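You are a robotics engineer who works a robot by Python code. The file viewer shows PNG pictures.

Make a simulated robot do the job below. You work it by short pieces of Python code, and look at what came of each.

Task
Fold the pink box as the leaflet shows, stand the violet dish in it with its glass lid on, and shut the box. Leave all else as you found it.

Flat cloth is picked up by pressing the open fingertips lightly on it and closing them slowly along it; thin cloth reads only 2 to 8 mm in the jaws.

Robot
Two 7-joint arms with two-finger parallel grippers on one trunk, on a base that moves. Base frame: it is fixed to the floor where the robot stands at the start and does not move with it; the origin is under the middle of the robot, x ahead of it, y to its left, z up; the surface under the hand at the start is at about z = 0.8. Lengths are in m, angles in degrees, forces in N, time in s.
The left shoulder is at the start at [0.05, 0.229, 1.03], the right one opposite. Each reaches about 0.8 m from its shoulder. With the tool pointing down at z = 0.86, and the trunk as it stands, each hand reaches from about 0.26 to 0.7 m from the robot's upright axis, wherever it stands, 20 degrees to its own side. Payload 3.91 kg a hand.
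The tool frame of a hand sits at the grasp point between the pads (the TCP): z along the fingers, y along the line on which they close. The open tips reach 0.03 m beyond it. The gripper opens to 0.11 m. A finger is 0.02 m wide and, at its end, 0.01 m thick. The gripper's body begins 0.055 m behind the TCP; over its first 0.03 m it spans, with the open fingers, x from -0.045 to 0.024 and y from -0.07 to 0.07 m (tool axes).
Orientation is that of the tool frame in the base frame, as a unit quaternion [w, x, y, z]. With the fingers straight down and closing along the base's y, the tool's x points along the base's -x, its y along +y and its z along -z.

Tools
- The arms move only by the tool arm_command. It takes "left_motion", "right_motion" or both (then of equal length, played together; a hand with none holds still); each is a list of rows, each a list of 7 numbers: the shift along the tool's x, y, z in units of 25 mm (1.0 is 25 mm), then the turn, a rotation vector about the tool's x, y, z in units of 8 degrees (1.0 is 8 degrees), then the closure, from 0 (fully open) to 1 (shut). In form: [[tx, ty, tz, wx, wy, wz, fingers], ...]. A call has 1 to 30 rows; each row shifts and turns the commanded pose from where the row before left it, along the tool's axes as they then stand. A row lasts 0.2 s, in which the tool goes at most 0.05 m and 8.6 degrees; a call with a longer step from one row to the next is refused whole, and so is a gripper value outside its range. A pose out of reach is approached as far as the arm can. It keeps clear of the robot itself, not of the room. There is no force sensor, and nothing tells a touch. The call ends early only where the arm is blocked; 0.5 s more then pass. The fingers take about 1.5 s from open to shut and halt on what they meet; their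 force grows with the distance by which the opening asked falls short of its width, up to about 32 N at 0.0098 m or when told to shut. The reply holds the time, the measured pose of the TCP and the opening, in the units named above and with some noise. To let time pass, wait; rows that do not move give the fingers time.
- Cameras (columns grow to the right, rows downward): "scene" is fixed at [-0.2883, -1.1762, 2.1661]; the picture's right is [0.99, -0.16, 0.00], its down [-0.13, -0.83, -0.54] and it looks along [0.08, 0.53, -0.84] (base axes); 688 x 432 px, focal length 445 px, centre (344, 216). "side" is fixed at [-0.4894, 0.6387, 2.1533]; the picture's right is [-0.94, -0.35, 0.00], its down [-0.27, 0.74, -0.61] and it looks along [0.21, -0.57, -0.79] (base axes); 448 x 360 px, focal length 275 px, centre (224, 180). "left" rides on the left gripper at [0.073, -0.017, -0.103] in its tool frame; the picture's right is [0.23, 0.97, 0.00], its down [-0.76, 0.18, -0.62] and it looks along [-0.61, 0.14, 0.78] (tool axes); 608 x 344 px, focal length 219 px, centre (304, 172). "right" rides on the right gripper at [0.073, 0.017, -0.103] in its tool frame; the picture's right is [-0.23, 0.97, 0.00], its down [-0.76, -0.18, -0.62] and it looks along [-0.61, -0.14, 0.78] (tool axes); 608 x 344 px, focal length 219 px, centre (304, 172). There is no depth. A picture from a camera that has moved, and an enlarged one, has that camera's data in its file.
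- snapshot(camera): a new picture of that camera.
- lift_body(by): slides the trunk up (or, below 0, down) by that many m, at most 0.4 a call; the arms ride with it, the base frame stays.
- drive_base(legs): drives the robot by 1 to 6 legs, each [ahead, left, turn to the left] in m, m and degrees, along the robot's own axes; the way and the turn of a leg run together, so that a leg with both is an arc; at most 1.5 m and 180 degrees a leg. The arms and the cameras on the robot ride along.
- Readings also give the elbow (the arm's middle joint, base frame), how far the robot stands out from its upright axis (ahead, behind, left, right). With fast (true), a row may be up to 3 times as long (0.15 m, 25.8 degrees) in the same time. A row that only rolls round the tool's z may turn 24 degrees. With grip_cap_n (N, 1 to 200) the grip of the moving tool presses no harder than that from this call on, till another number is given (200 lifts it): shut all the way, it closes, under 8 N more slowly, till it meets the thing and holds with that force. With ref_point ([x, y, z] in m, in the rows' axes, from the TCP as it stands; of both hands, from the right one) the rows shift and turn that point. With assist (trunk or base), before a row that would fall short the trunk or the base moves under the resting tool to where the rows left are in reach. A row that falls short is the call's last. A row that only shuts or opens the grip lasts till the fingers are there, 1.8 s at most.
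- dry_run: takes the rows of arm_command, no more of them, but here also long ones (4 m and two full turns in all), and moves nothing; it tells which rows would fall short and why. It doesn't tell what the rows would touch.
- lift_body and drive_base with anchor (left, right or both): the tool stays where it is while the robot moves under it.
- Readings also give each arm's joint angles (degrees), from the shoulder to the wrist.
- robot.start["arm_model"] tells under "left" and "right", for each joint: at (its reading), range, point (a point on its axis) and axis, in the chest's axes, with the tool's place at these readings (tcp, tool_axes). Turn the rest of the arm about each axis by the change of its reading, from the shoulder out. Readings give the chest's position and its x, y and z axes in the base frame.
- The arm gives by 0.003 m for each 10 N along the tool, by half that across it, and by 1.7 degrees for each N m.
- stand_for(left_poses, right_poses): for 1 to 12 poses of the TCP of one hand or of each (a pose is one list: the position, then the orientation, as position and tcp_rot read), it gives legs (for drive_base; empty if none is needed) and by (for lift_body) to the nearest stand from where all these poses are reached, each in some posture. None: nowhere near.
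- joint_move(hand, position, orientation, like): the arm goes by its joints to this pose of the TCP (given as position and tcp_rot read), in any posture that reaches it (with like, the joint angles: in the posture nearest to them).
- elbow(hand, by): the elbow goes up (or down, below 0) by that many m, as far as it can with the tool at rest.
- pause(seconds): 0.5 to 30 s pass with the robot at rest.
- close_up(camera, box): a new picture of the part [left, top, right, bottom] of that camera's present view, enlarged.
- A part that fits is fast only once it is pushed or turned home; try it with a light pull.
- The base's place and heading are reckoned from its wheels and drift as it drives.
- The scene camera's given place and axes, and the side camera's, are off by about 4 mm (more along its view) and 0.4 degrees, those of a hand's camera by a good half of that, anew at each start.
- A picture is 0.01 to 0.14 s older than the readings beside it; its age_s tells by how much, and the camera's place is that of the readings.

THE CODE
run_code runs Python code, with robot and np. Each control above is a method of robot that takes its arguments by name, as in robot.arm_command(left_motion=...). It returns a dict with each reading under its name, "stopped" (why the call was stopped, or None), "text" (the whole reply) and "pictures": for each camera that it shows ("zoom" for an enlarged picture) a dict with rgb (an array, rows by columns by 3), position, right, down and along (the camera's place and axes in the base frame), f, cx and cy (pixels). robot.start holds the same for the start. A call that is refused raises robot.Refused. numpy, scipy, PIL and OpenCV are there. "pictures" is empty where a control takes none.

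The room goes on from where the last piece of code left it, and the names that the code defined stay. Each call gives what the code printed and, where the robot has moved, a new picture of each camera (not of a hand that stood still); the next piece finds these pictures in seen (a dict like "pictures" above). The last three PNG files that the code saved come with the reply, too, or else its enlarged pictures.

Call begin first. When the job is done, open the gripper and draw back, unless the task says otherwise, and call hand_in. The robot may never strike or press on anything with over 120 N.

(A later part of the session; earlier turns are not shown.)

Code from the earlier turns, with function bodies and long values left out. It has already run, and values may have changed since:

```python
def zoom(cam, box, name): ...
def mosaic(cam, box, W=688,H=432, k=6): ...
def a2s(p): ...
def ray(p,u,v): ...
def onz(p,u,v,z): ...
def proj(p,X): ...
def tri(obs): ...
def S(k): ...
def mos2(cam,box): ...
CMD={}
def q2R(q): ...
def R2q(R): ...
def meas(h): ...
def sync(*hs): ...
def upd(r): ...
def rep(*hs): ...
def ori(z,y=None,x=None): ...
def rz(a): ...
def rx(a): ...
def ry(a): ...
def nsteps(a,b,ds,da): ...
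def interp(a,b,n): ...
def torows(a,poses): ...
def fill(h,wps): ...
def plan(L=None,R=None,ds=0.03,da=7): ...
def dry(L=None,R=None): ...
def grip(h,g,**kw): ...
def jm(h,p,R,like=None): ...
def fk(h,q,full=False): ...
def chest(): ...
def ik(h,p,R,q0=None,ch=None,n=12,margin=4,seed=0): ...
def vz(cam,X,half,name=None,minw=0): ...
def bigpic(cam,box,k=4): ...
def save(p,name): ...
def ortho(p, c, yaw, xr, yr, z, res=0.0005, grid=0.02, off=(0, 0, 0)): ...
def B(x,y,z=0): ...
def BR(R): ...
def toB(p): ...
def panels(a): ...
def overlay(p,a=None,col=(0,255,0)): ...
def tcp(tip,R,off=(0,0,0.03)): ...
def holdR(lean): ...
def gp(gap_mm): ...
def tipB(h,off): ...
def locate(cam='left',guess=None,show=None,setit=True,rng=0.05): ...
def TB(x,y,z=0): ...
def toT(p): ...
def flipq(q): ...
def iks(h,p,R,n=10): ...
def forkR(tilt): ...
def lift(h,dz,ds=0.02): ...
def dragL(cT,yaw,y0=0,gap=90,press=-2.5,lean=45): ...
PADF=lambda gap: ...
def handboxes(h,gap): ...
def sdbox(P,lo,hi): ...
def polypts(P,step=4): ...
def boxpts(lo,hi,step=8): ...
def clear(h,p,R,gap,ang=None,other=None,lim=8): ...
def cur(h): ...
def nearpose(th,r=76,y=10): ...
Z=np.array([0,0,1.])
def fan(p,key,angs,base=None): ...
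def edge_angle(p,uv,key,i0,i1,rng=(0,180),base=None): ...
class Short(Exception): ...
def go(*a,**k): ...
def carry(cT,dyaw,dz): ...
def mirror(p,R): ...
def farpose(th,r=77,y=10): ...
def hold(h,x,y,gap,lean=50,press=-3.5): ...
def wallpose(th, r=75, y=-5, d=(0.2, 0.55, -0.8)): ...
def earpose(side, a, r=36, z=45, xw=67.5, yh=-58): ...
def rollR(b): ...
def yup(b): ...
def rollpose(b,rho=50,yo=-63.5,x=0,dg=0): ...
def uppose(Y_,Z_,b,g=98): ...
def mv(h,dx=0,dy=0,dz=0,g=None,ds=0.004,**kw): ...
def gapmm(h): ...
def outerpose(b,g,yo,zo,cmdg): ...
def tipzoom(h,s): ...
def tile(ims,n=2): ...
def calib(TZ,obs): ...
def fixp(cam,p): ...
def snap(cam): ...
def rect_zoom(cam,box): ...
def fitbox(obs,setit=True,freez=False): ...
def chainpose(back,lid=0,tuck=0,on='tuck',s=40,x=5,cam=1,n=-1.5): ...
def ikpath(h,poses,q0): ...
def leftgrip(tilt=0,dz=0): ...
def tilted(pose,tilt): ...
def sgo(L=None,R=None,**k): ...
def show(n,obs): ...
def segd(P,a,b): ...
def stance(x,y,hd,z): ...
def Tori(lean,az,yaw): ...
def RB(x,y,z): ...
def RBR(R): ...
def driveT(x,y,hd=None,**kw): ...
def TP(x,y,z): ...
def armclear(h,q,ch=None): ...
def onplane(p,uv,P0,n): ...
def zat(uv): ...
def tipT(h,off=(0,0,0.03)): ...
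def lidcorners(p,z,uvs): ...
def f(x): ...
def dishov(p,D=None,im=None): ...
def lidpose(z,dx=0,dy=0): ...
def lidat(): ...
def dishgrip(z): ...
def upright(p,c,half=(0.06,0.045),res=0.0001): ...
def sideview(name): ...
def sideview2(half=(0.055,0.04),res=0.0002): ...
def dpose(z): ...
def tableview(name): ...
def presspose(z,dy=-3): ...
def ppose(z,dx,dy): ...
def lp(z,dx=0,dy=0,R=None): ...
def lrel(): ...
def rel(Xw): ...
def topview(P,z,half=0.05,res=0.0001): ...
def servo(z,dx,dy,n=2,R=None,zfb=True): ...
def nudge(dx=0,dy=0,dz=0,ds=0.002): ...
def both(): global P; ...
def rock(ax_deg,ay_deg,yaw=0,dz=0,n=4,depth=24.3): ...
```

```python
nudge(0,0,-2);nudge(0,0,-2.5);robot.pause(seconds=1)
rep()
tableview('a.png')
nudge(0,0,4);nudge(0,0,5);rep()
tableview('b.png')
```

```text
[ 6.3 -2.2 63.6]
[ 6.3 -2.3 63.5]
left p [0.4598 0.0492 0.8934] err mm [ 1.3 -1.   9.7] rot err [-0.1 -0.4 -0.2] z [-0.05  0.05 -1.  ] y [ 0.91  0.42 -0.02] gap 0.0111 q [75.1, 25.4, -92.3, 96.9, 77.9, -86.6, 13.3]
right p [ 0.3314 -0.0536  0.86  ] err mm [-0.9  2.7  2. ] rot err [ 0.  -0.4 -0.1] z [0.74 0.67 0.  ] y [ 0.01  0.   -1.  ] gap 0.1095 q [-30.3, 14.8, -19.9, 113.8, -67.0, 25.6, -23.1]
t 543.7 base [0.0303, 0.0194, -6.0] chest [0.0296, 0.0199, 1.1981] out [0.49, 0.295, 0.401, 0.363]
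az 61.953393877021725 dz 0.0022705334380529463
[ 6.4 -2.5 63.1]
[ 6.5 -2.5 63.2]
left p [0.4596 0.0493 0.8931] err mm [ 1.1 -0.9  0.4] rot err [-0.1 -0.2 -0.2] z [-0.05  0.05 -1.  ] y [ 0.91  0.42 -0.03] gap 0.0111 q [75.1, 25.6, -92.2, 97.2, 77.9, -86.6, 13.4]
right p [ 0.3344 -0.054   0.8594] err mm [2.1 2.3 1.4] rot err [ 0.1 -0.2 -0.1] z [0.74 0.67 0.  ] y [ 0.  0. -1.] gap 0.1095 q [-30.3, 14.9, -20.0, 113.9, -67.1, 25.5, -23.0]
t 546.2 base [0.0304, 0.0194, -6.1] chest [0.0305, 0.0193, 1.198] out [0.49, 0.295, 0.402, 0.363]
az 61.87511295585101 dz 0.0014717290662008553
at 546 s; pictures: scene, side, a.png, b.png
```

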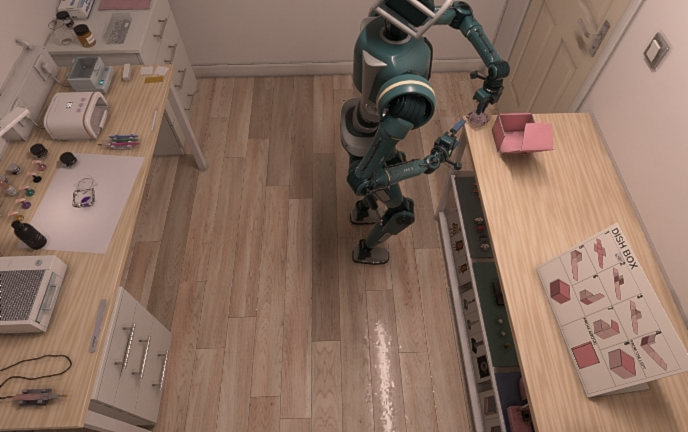

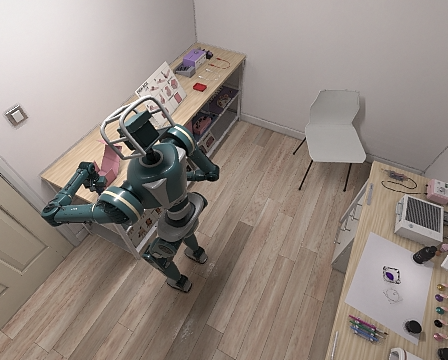

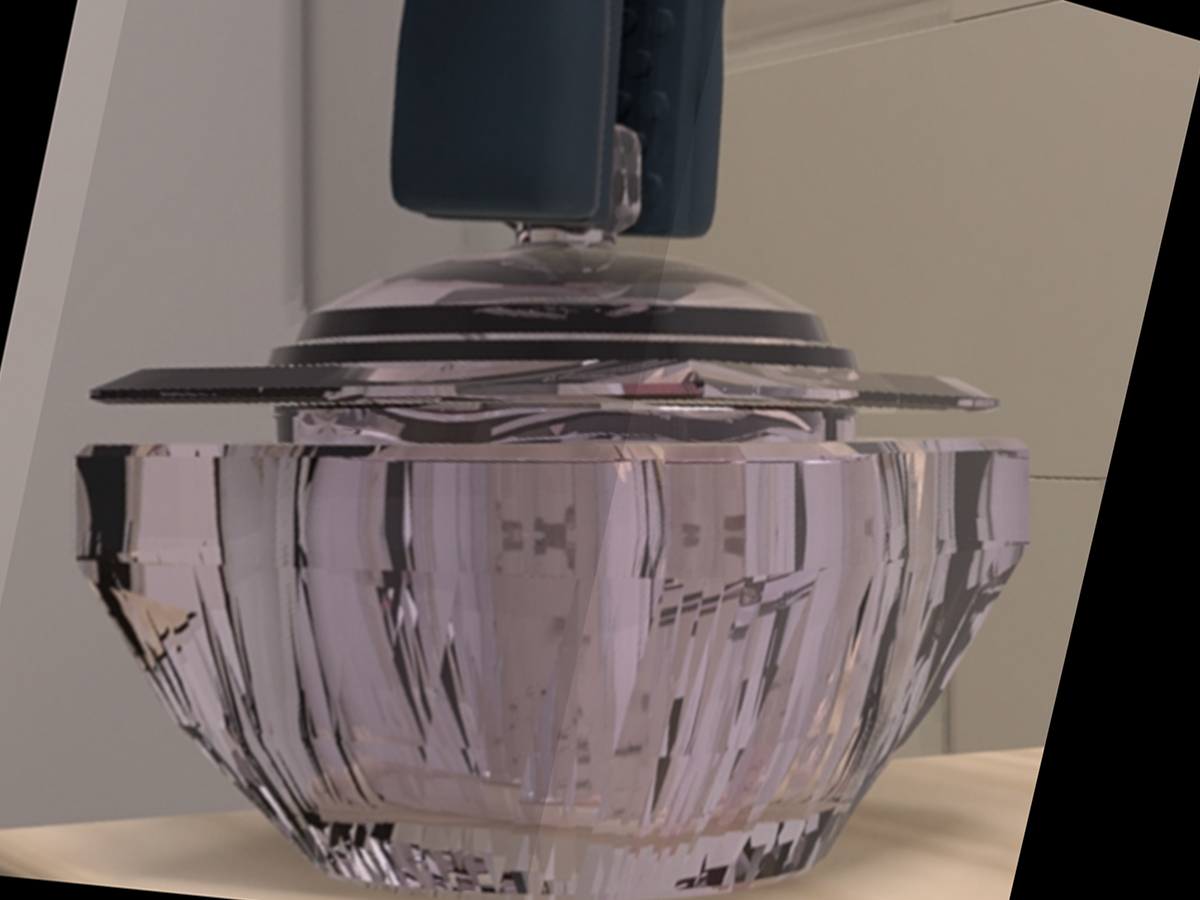

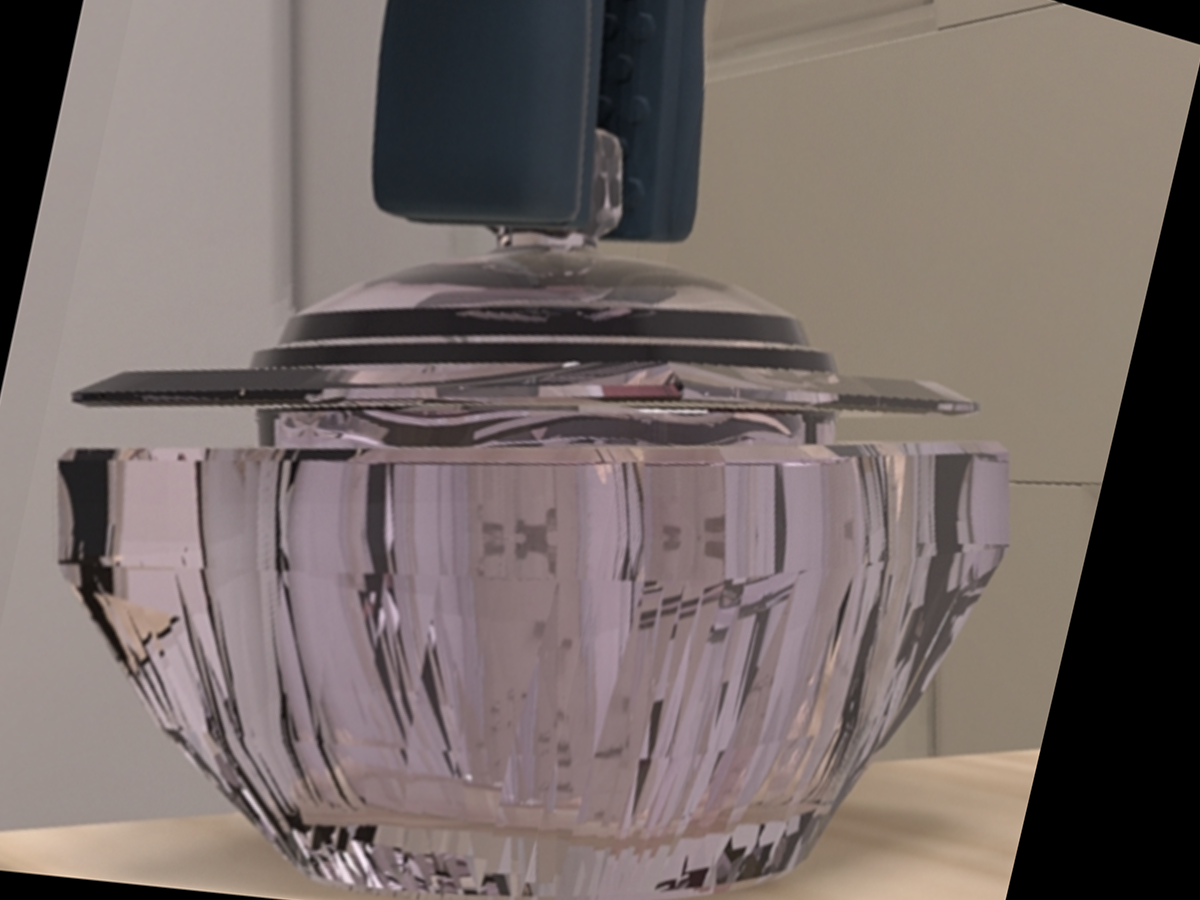

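```python
nudge(0,0,2.5);nudge(0,0,1.5);nudge(0,0,1.2)
rep()
tableview('a.png')
```

```text
[ 6.7 -2.8 63.3]
[ 6.2 -2.4 63.5]
[ 5.2 -1.8 63.6]
left p [0.4609 0.0485 0.8935] err mm [ 2.4 -1.7 -4.4] rot err [-0.3  0.2 -0.2] z [-0.06  0.05 -1.  ] y [ 0.91  0.42 -0.03] gap 0.0111 q [75.1, 25.6, -92.1, 97.1, 78.3, -86.8, 13.2]
right p [ 0.3345 -0.0539  0.8593] err mm [2.2 2.4 1.3] rot err [ 0.1 -0.2 -0.1] z [0.74 0.67 0.  ] y [ 0.  0. -1.] gap 0.1095 q [-30.3, 14.9, -20.0, 113.9, -67.1, 25.5, -23.0]
t 547.6 base [0.0303, 0.0194, -6.0] chest [0.0308, 0.0193, 1.1981] out [0.491, 0.295, 0.402, 0.363]
az 61.897430780067154 dz 0.0013717290662008663
at 548 s; pictures: scene, side, a.png
```

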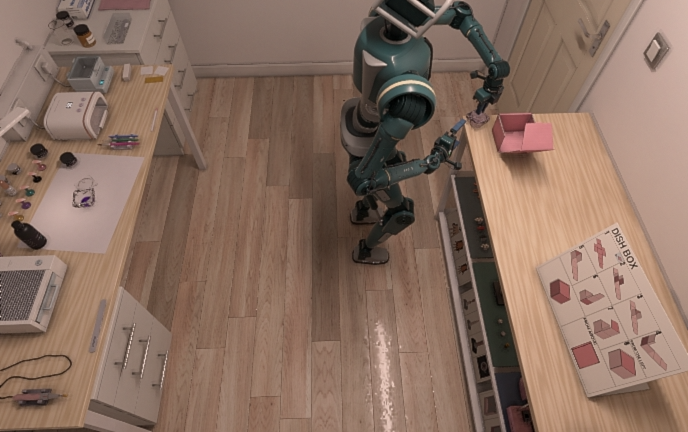

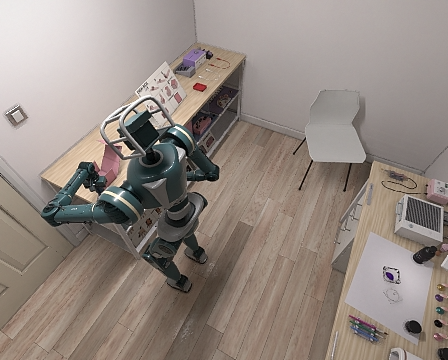

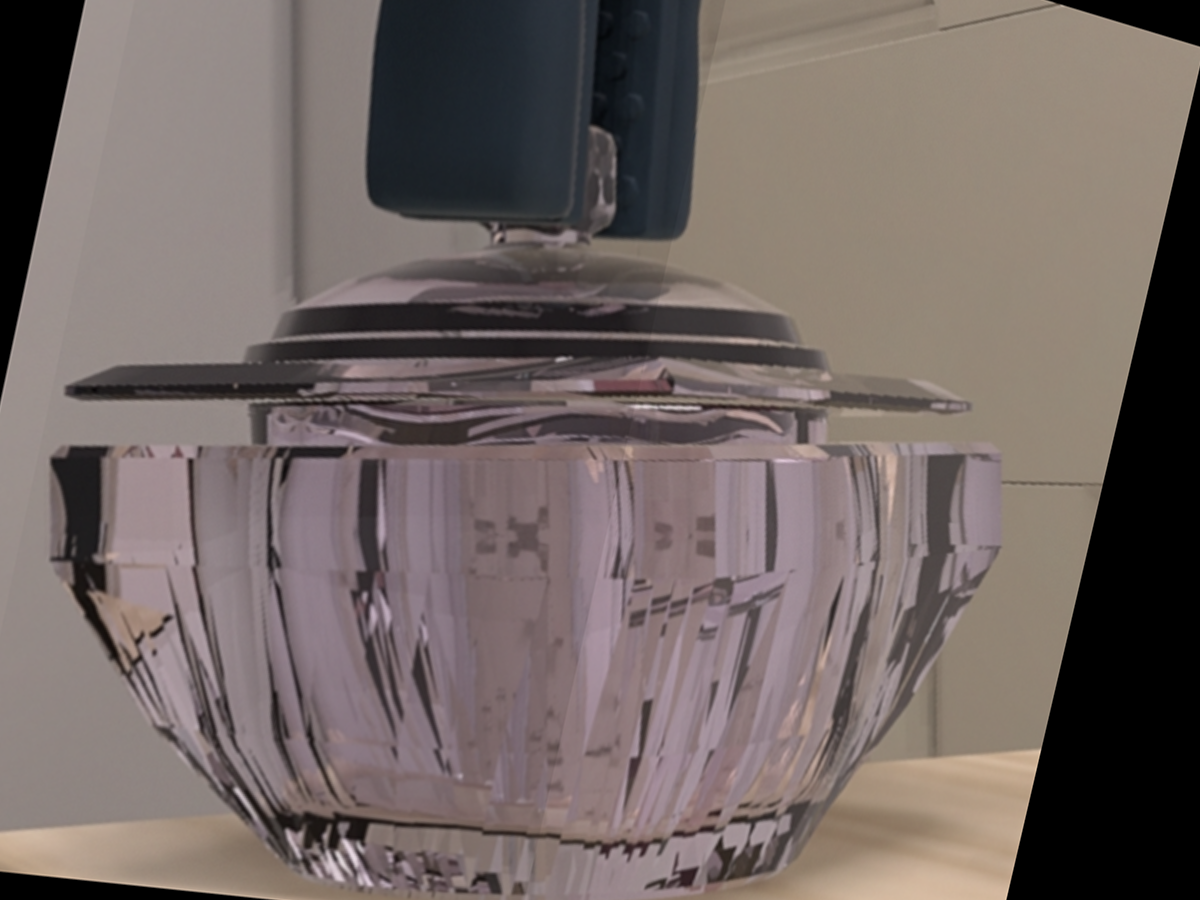

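```python
nudge(0,0,1.0);tableview('a.png');nudge(0,0,1.0);robot.pause(seconds=1)
rep()
tableview('b.png')
```

```text
[ 6.3 -2.3 65. ]
az 61.897430780067154 dz 0.0012717290662008773
[ 5.9 -1.8 67.7]
left p [0.4606 0.0491 0.8976] err mm [ 2.1 -1.1 -2.3] rot err [-0.3 -0.  -0.3] z [-0.06  0.05 -1.  ] y [ 0.91  0.42 -0.03] gap 0.0111 q [75.4, 25.7, -91.9, 97.3, 78.5, -87.1, 13.3]
right p [ 0.3345 -0.0539  0.8592] err mm [2.2 2.4 1.2] rot err [ 0.1 -0.2 -0.1] z [0.74 0.67 0.  ] y [ 0.  0. -1.] gap 0.1095 q [-30.3, 14.8, -19.9, 113.9, -67.1, 25.5, -23.0]
t 548.7 base [0.0303, 0.0194, -6.0] chest [0.0308, 0.0193, 1.1981] out [0.491, 0.295, 0.402, 0.363]
az 61.88011138667354 dz 0.0011717290662008883
at 550 s; pictures: scene, left, side, a.png, b.png
```

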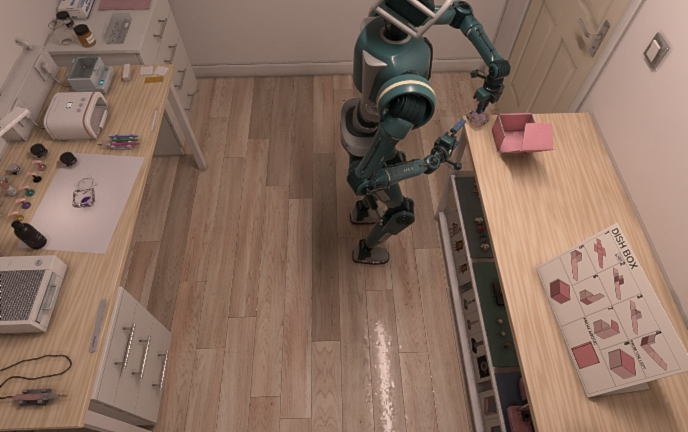

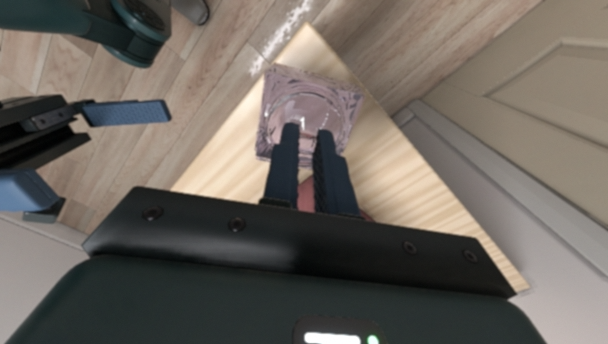

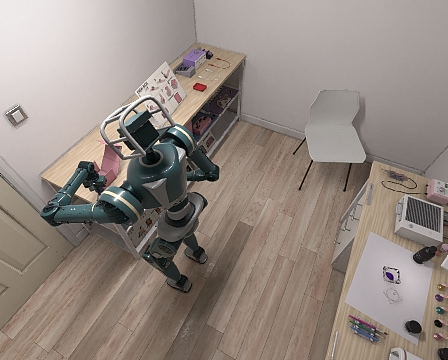

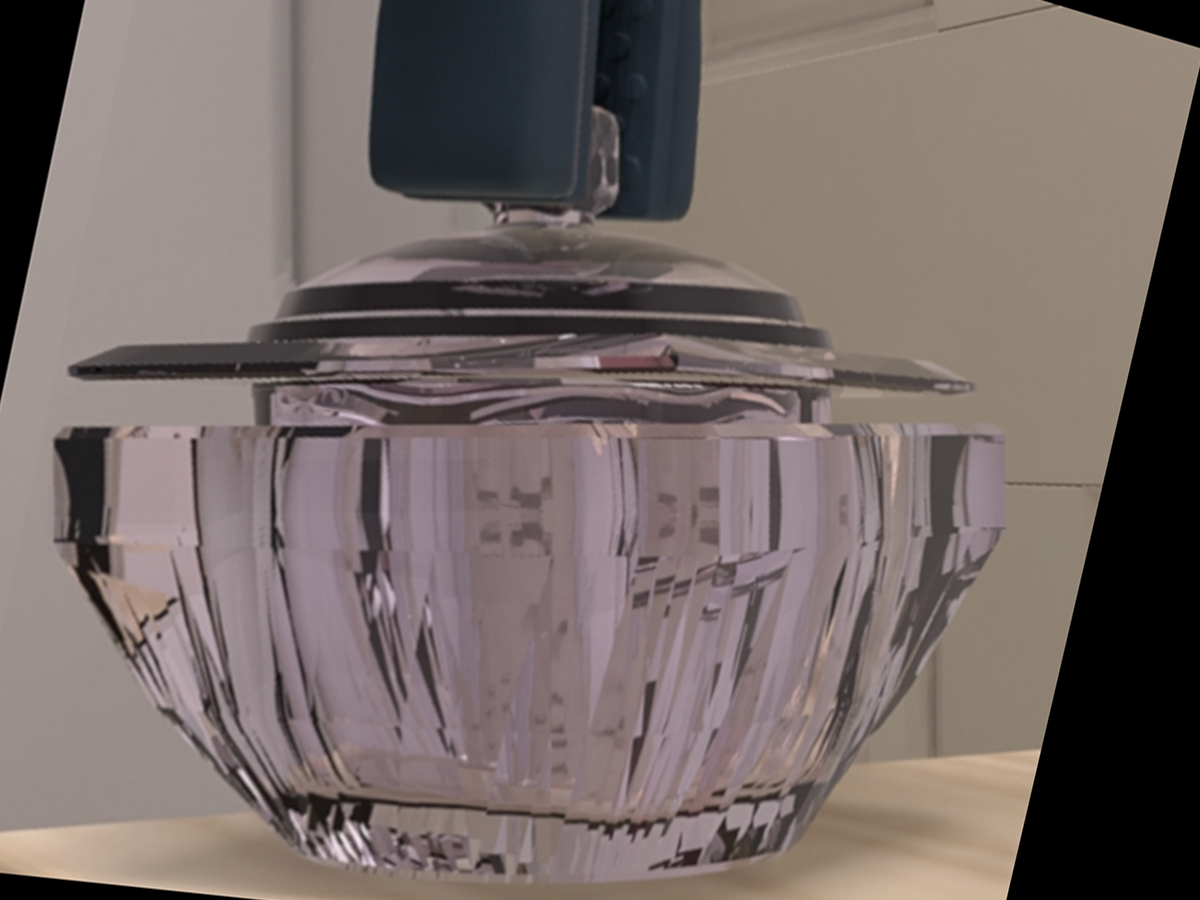

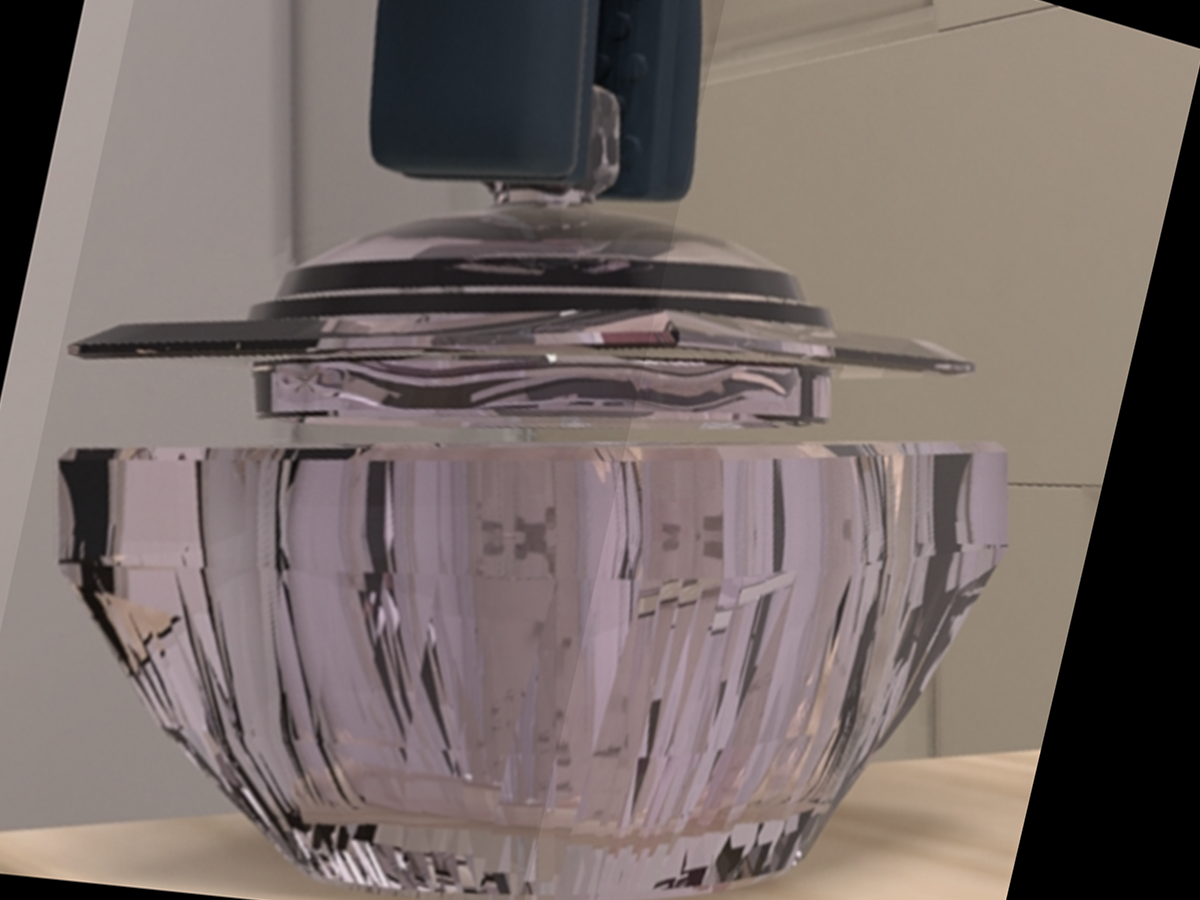

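```python
rock(-0.8,0,dz=4)
p,R,_=CMD['left'];tip=p+R@[0,0,0.03];piv=tip-Z*0.024
print(rel(tip))
W=[(piv+rz(a)@(p-piv),rz(a)@R) for a in np.linspace(-10,-90,9)]
sgo(L=W,ds=0.02,da=7)
rep();print(lrel())
both()
```

```text
[ 5.4 -2.1 71.7] cmd z 74.0
[ 8.1 -3.2 74. ]
left p [0.4556 0.0501 0.9008] err mm [ 0.1 -0.4 -3.1] rot err [ 0.1  0.1 -0.3] z [ 0.04  0.05 -1.  ] y [ 0.42 -0.91 -0.03] gap 0.0111 q [79.9, 26.4, -97.7, 102.7, 75.8, -83.1, -70.9]
right p [ 0.3345 -0.0539  0.8591] err mm [2.2 2.4 1.1] rot err [ 0.1 -0.2 -0.1] z [0.74 0.67 0.  ] y [ 0.  0. -1.] gap 0.1095 q [-30.3, 14.7, -19.9, 113.7, -67.0, 25.6, -23.2]
t 554.9 base [0.0303, 0.0194, -6.0] chest [0.0319, 0.019, 1.1979] out [0.494, 0.295, 0.407, 0.363]
[ 7.8 -3.3 70.9]
az 61.88011138667354 dz 0.0011717290662008883
cam [ 25.4  61.5 205.7]
at 555 s; pictures: scene, left, side, b.png, c.png
```

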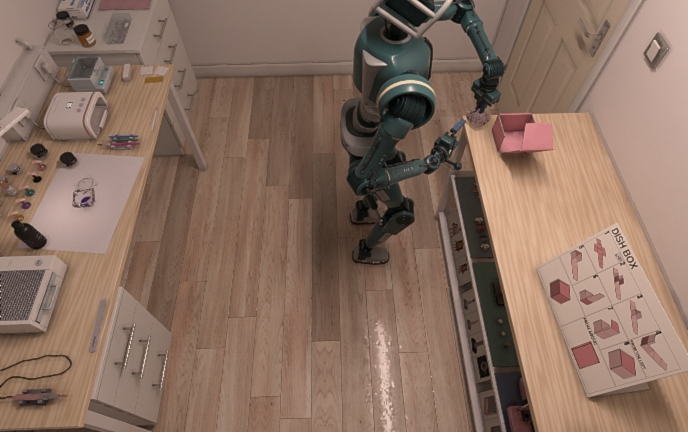

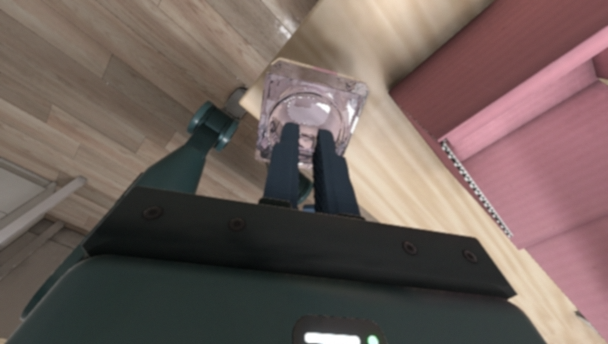

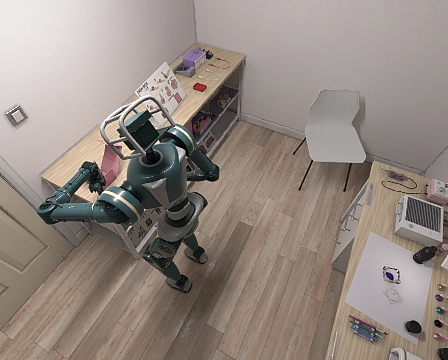

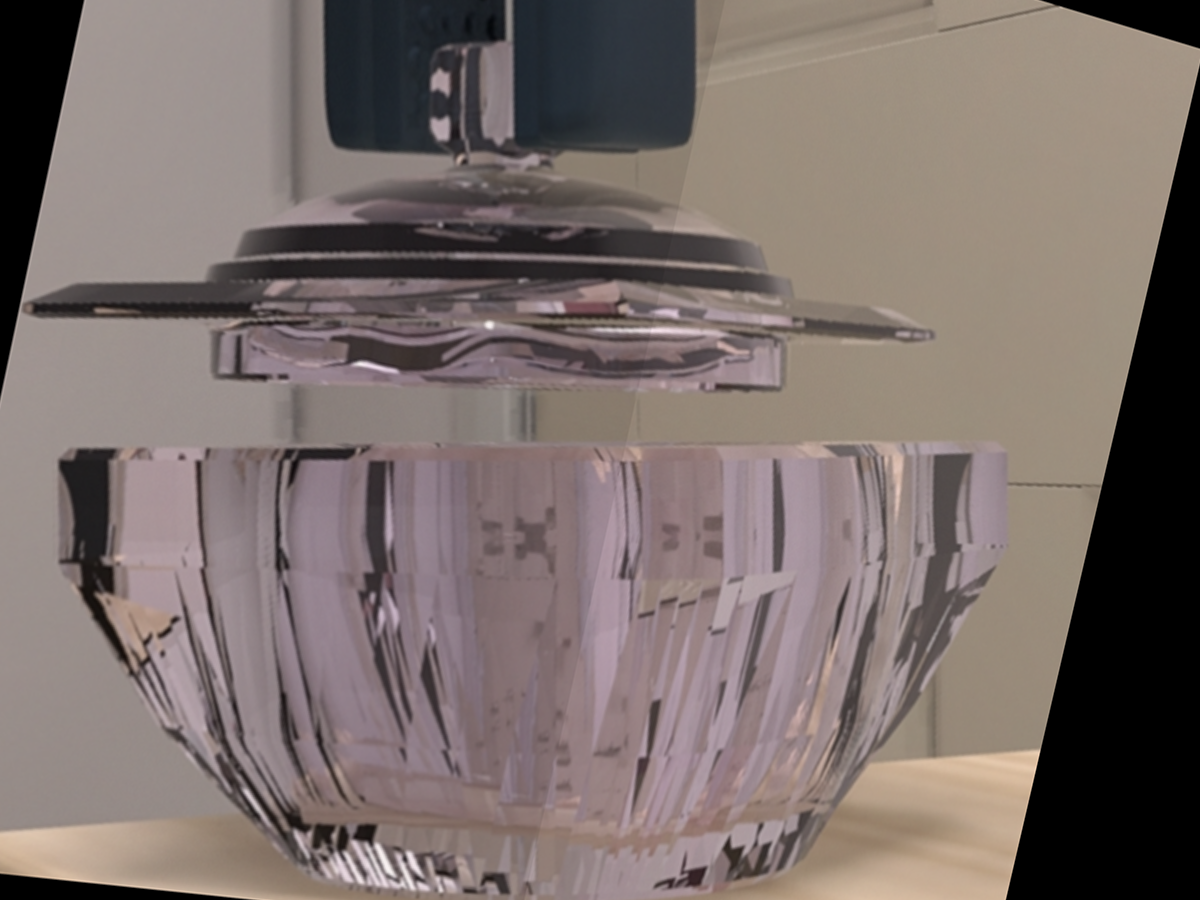

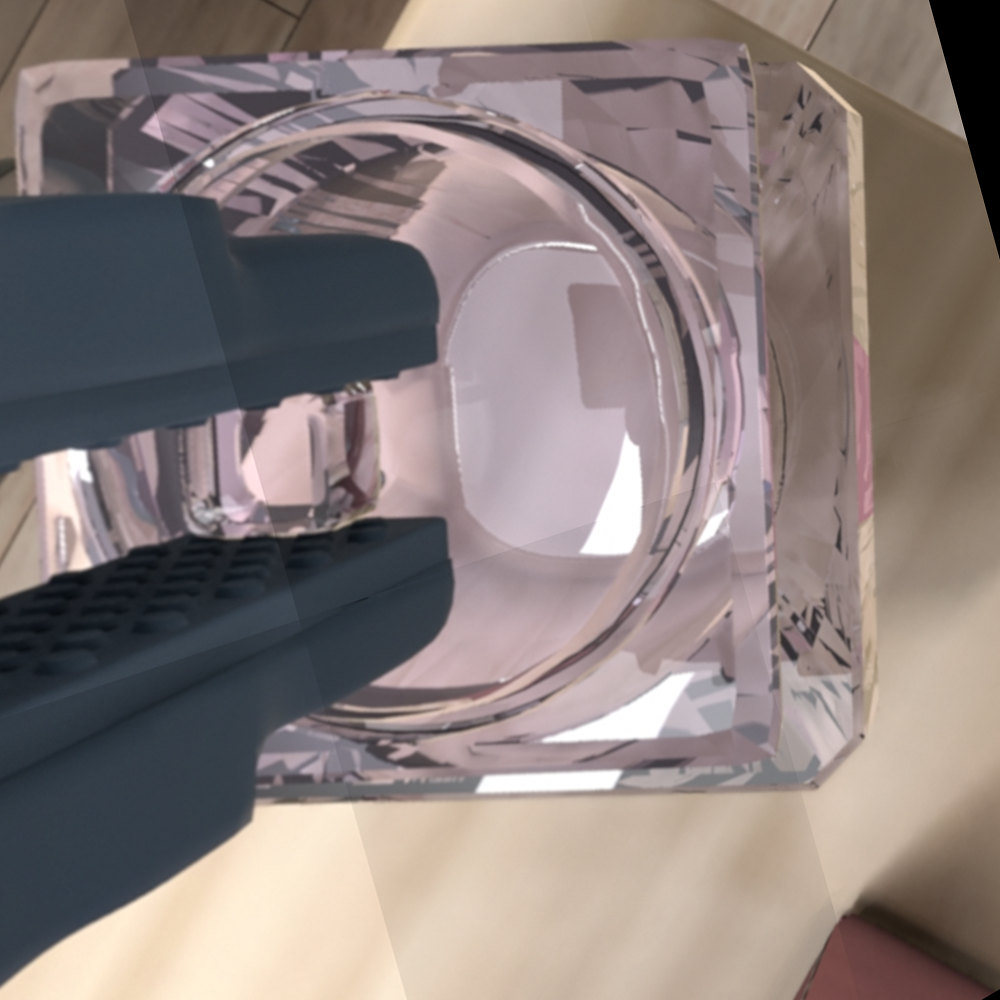

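```python
rock(-1.85,-0.5)
nudge(-3.2,3.65,-3.5)
rep()
both()
```

```text
[ 6.9 -4.5 70.9] cmd z 74.0
[ 4.4  2.1 66.6]
left p [0.4618 0.0501 0.8966] err mm [ 2.  -0.7 -3.9] rot err [ 0.1  0.1 -0.2] z [ 0.04  0.02 -1.  ] y [ 0.42 -0.91  0.  ] gap 0.0111 q [79.1, 27.4, -97.2, 102.2, 75.2, -81.0, -72.3]
right p [ 0.3345 -0.0539  0.8591] err mm [2.2 2.4 1.1] rot err [ 0.1 -0.2 -0.1] z [0.74 0.67 0.  ] y [ 0.  0. -1.] gap 0.1095 q [-30.3, 14.7, -19.9, 113.7, -67.0, 25.6, -23.2]
t 556.8 base [0.0303, 0.0194, -6.0] chest [0.0319, 0.019, 1.1979] out [0.499, 0.295, 0.413, 0.363]
az 61.88011138667354 dz 0.0011717290662008883
cam [ 25.7  66.7 201.4]
at 557 s; pictures: scene, left, side, b.png, c.png
```

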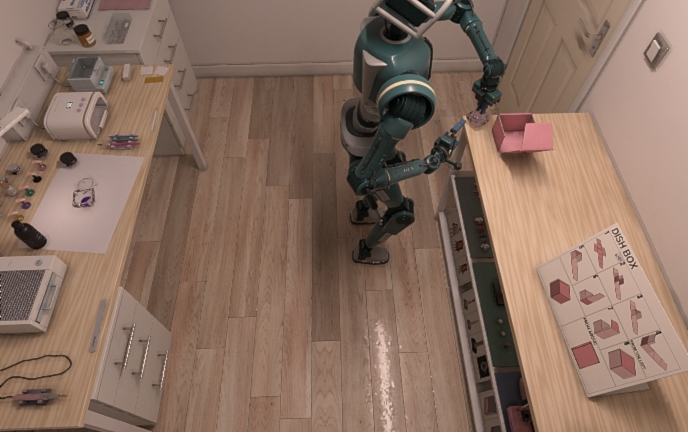

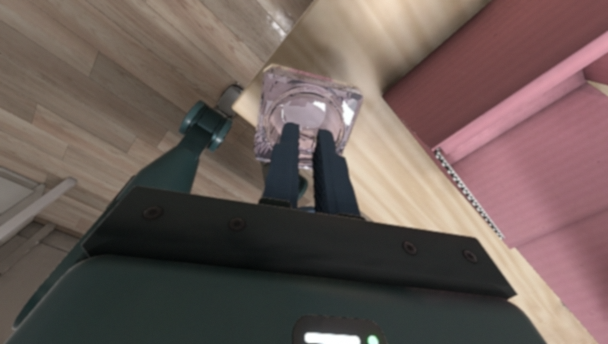

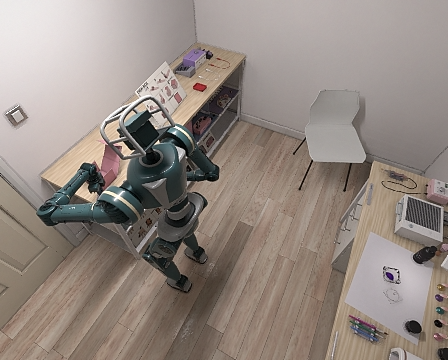

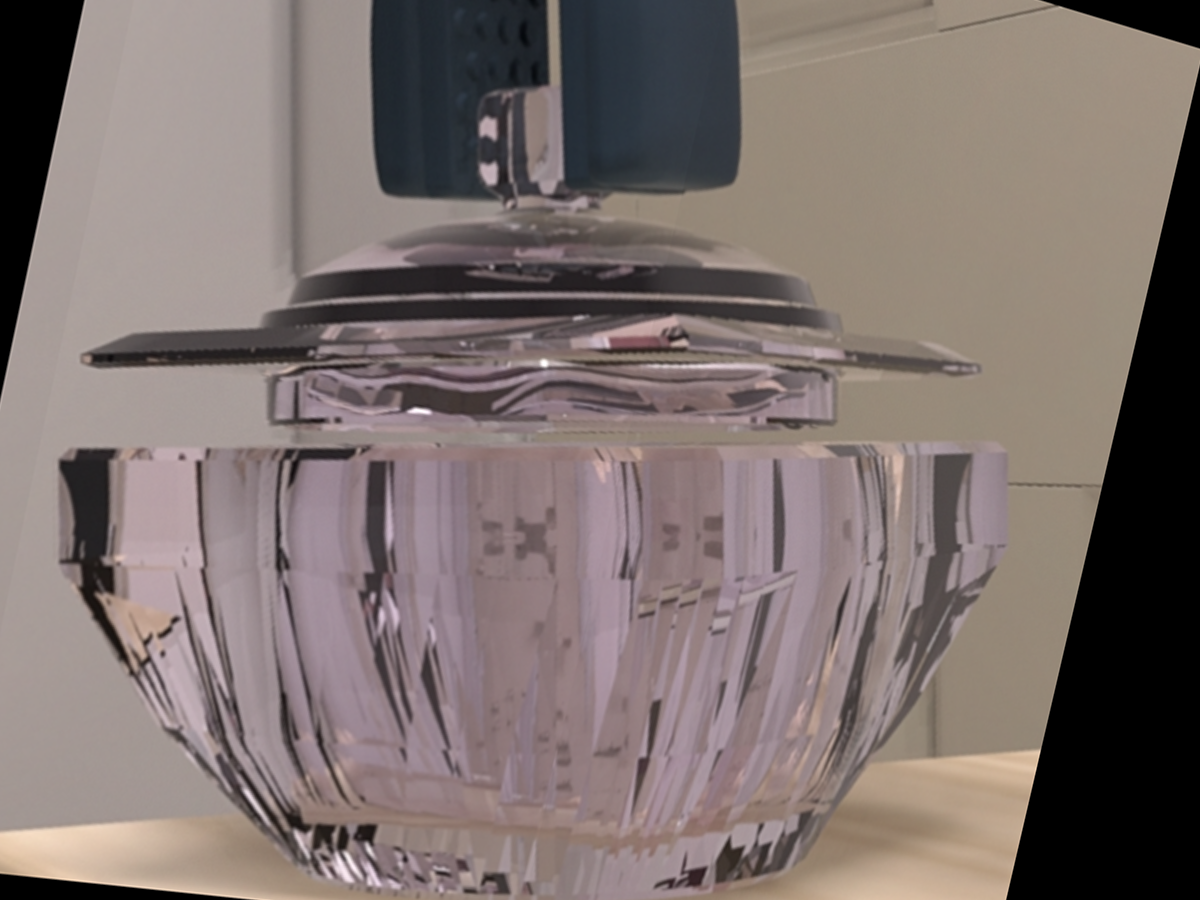

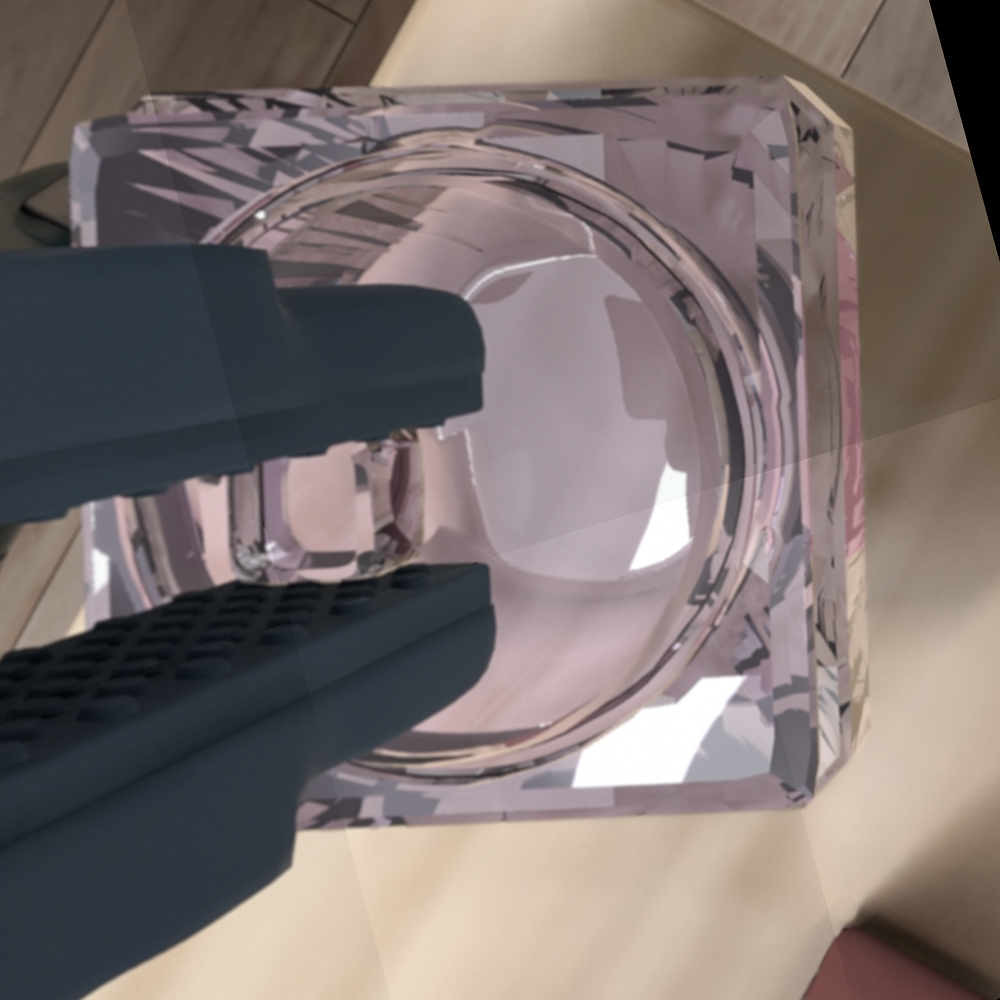

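```python
nudge(0.4,-0.5,0)
def trunk(by):
    r=upd(robot.lift_body(by=by))
    for h in CMD: CMD[h][0]=CMD[h][0]+[0,0,by]
    print(lrel())
trunk(-0.005)
rep()
tableview('a.png')
```

```text
[ 5.5 -0.8 66.8]
[ 5.4 -0.8 63. ]
left p [0.4587 0.05   0.893 ] err mm [-0.5 -0.9 -2.5] rot err [-0.   0.  -0.2] z [ 0.04  0.02 -1.  ] y [ 0.42 -0.91  0.  ] gap 0.0111 q [80.4, 27.3, -98.3, 102.7, 76.1, -80.4, -71.7]
right p [ 0.3338 -0.0538  0.8549] err mm [1.5 2.5 1.9] rot err [ 0.  -0.4 -0.1] z [0.74 0.67 0.  ] y [ 0.01  0.   -1.  ] gap 0.1095 q [-30.3, 15.0, -20.0, 114.3, -67.5, 25.2, -22.5]
t 558.1 base [0.0303, 0.0194, -6.0] chest [0.0316, 0.0179, 1.1916] out [0.497, 0.295, 0.413, 0.364]
az 62.33286411696387 dz -0.002729466561947058
at 558 s; pictures: scene, right, left, side, a.png
```

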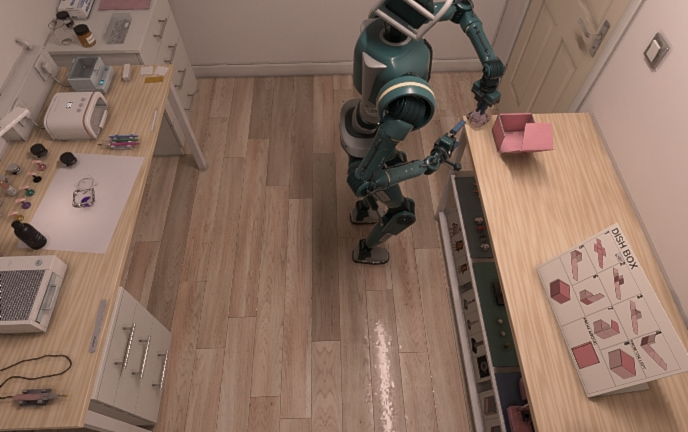

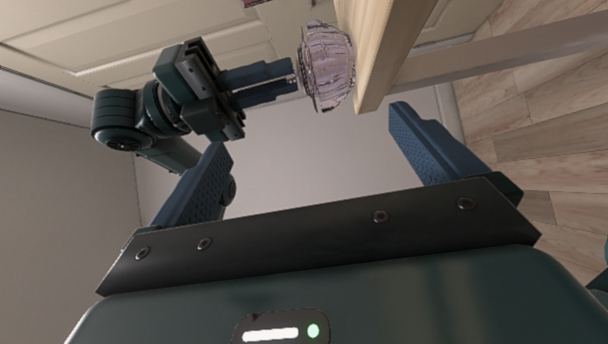

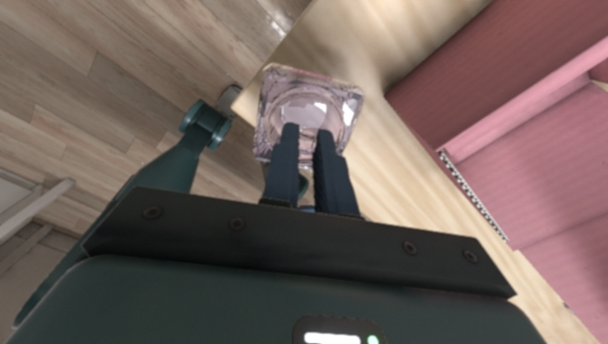

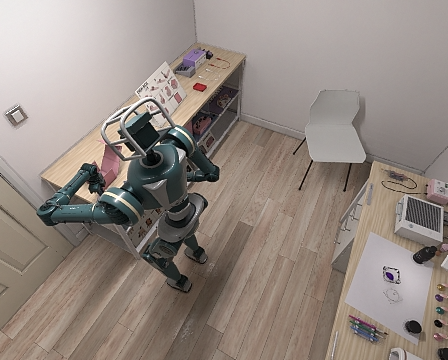

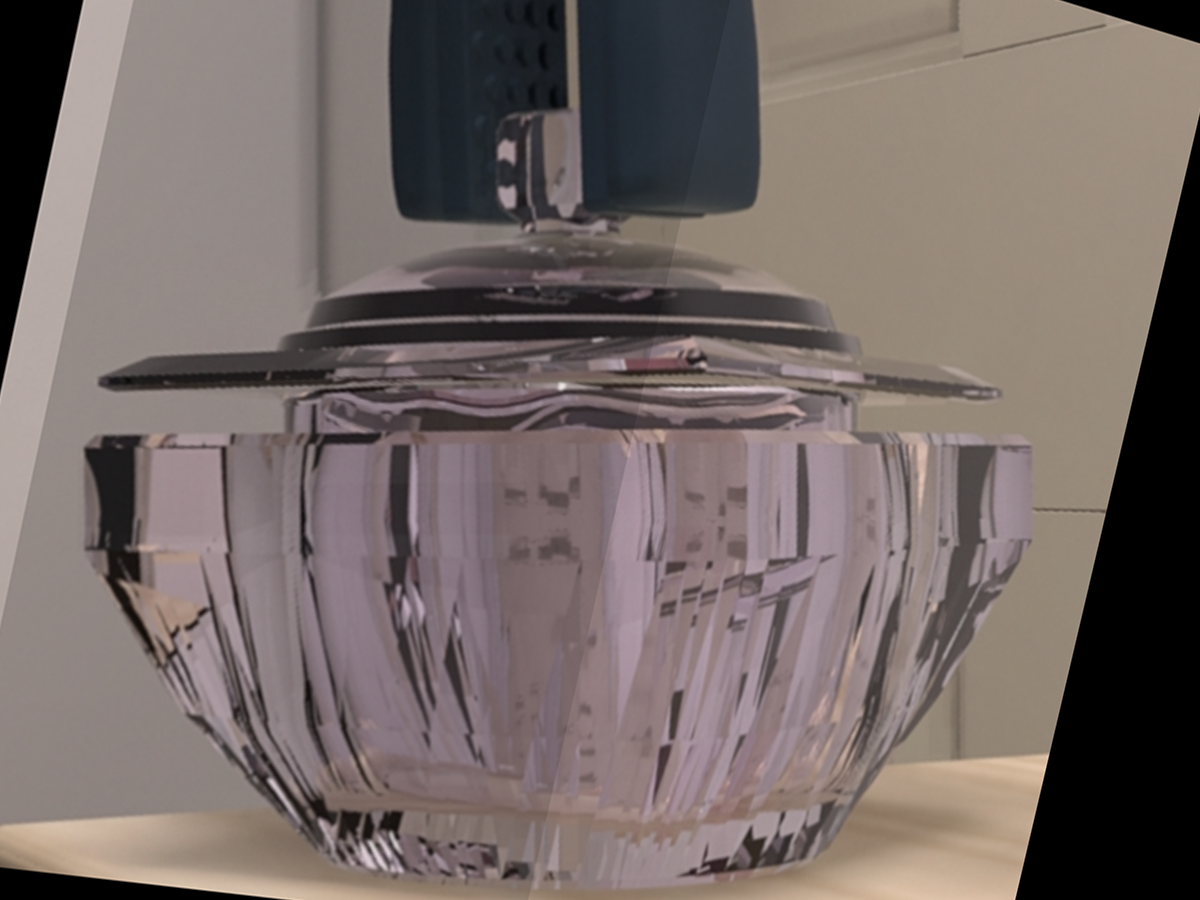

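```python
trunk(-0.004);trunk(-0.004);robot.pause(seconds=0.5)
rep()
tableview('a.png')
```

```text
[ 5.4 -0.8 62.9]
[ 5.3 -0.8 62.7]
left p [0.4587 0.0498 0.8927] err mm [-0.5 -1.1  5.2] rot err [-0.  -0.1 -0.2] z [ 0.05  0.02 -1.  ] y [ 0.42 -0.91  0.  ] gap 0.0111 q [80.8, 27.4, -97.6, 102.9, 76.6, -81.2, -71.7]
right p [ 0.3332 -0.0547  0.8481] err mm [0.9 1.6 3.1] rot err [ 0.  -0.4 -0.1] z [0.74 0.67 0.  ] y [ 0.01  0.   -1.  ] gap 0.1095 q [-30.3, 14.7, -19.9, 114.0, -67.4, 25.5, -22.7]
t 559.3 base [0.0303, 0.0194, -6.0] chest [0.0295, 0.0199, 1.1855] out [0.497, 0.295, 0.412, 0.363]
az 61.569155979201156 dz -0.01022946656194701
at 560 s; pictures: scene, right, side, a.png
```

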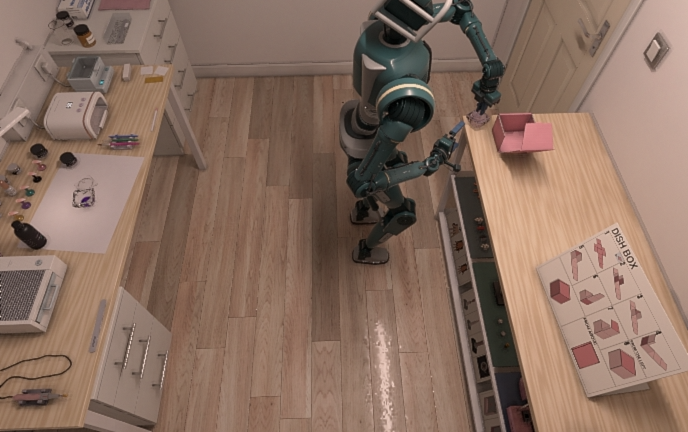

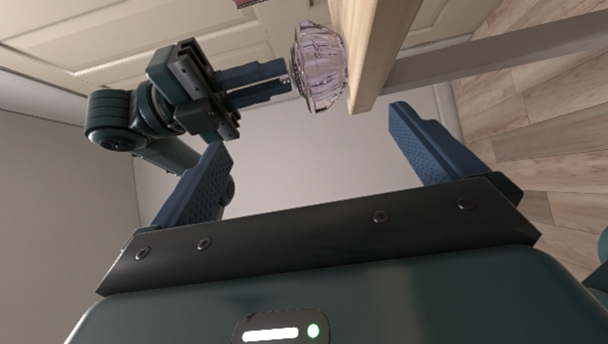

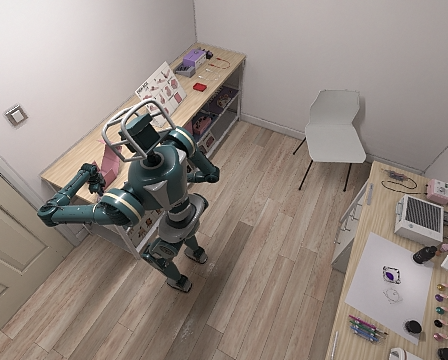

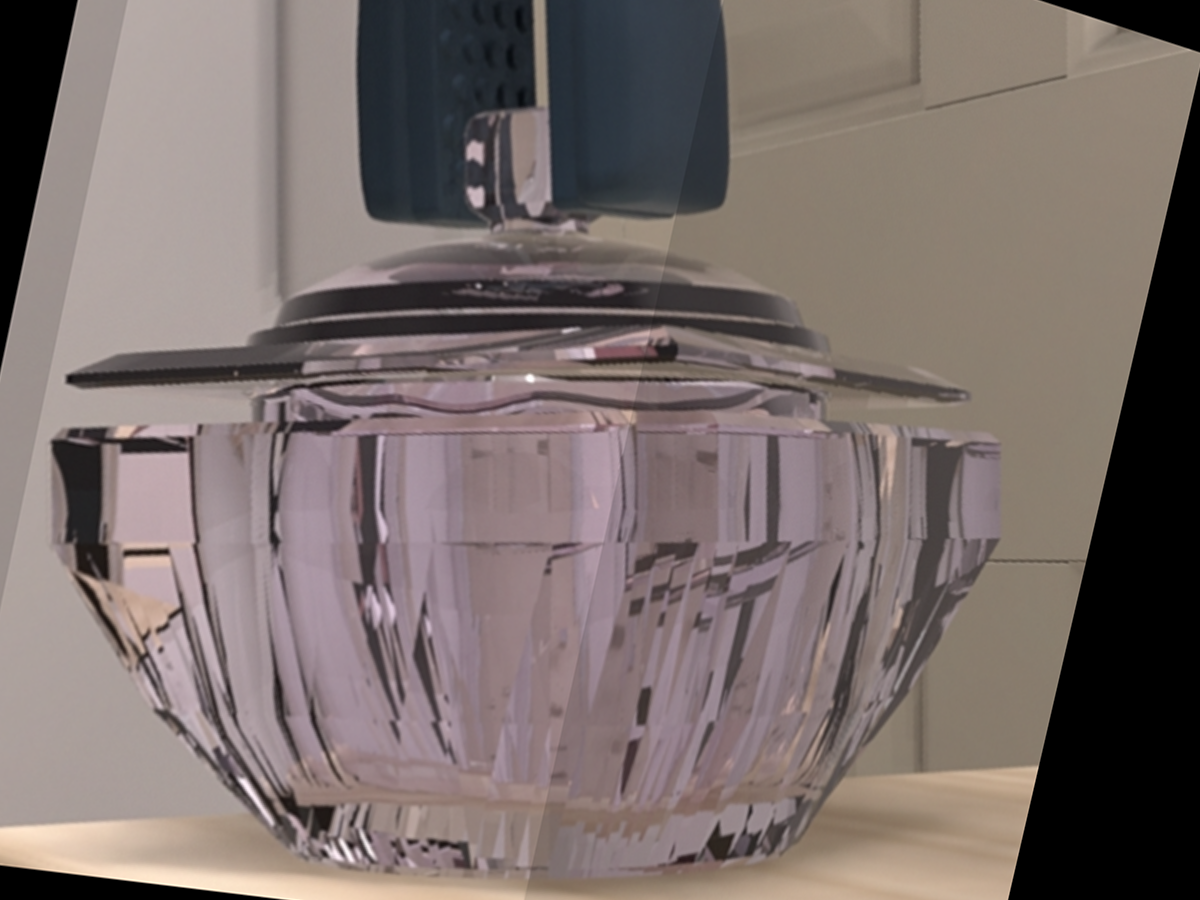

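```python
trunk(0.007)
grip('left',gp(35),grip_cap_n=20);robot.pause(seconds=0.5)
lift('left',0.035,ds=0.01)
go(R=[(CMD['right'][0]+[0,0,0.008],)])
rep()
both()
```

```text
[ 5.3 -0.7 62.6]
left p [0.4586 0.0499 0.9252] err mm [-0.6 -1.  -4.3] rot err [-0.   0.  -0.2] z [ 0.04  0.02 -1.  ] y [ 0.42 -0.91  0.  ] gap 0.0353 q [83.5, 28.1, -95.8, 104.9, 79.5, -83.7, -71.2]
right p [ 0.3359 -0.0557  0.8615] err mm [3.6 0.6 1.5] rot err [ 0.1 -0.2 -0.1] z [0.74 0.67 0.  ] y [ 0.  0. -1.] gap 0.1095 q [-29.9, 16.3, -20.6, 115.8, -68.6, 23.8, -20.1]
t 564.2 base [0.0303, 0.0194, -6.0] chest [0.0322, 0.0182, 1.19] out [0.496, 0.295, 0.415, 0.372]
az 62.360434630494346 dz 0.0020717290662009002
cam [ 27.7  65.5 230. ]
at 564 s; pictures: scene, right, left, side, b.png, c.png
```

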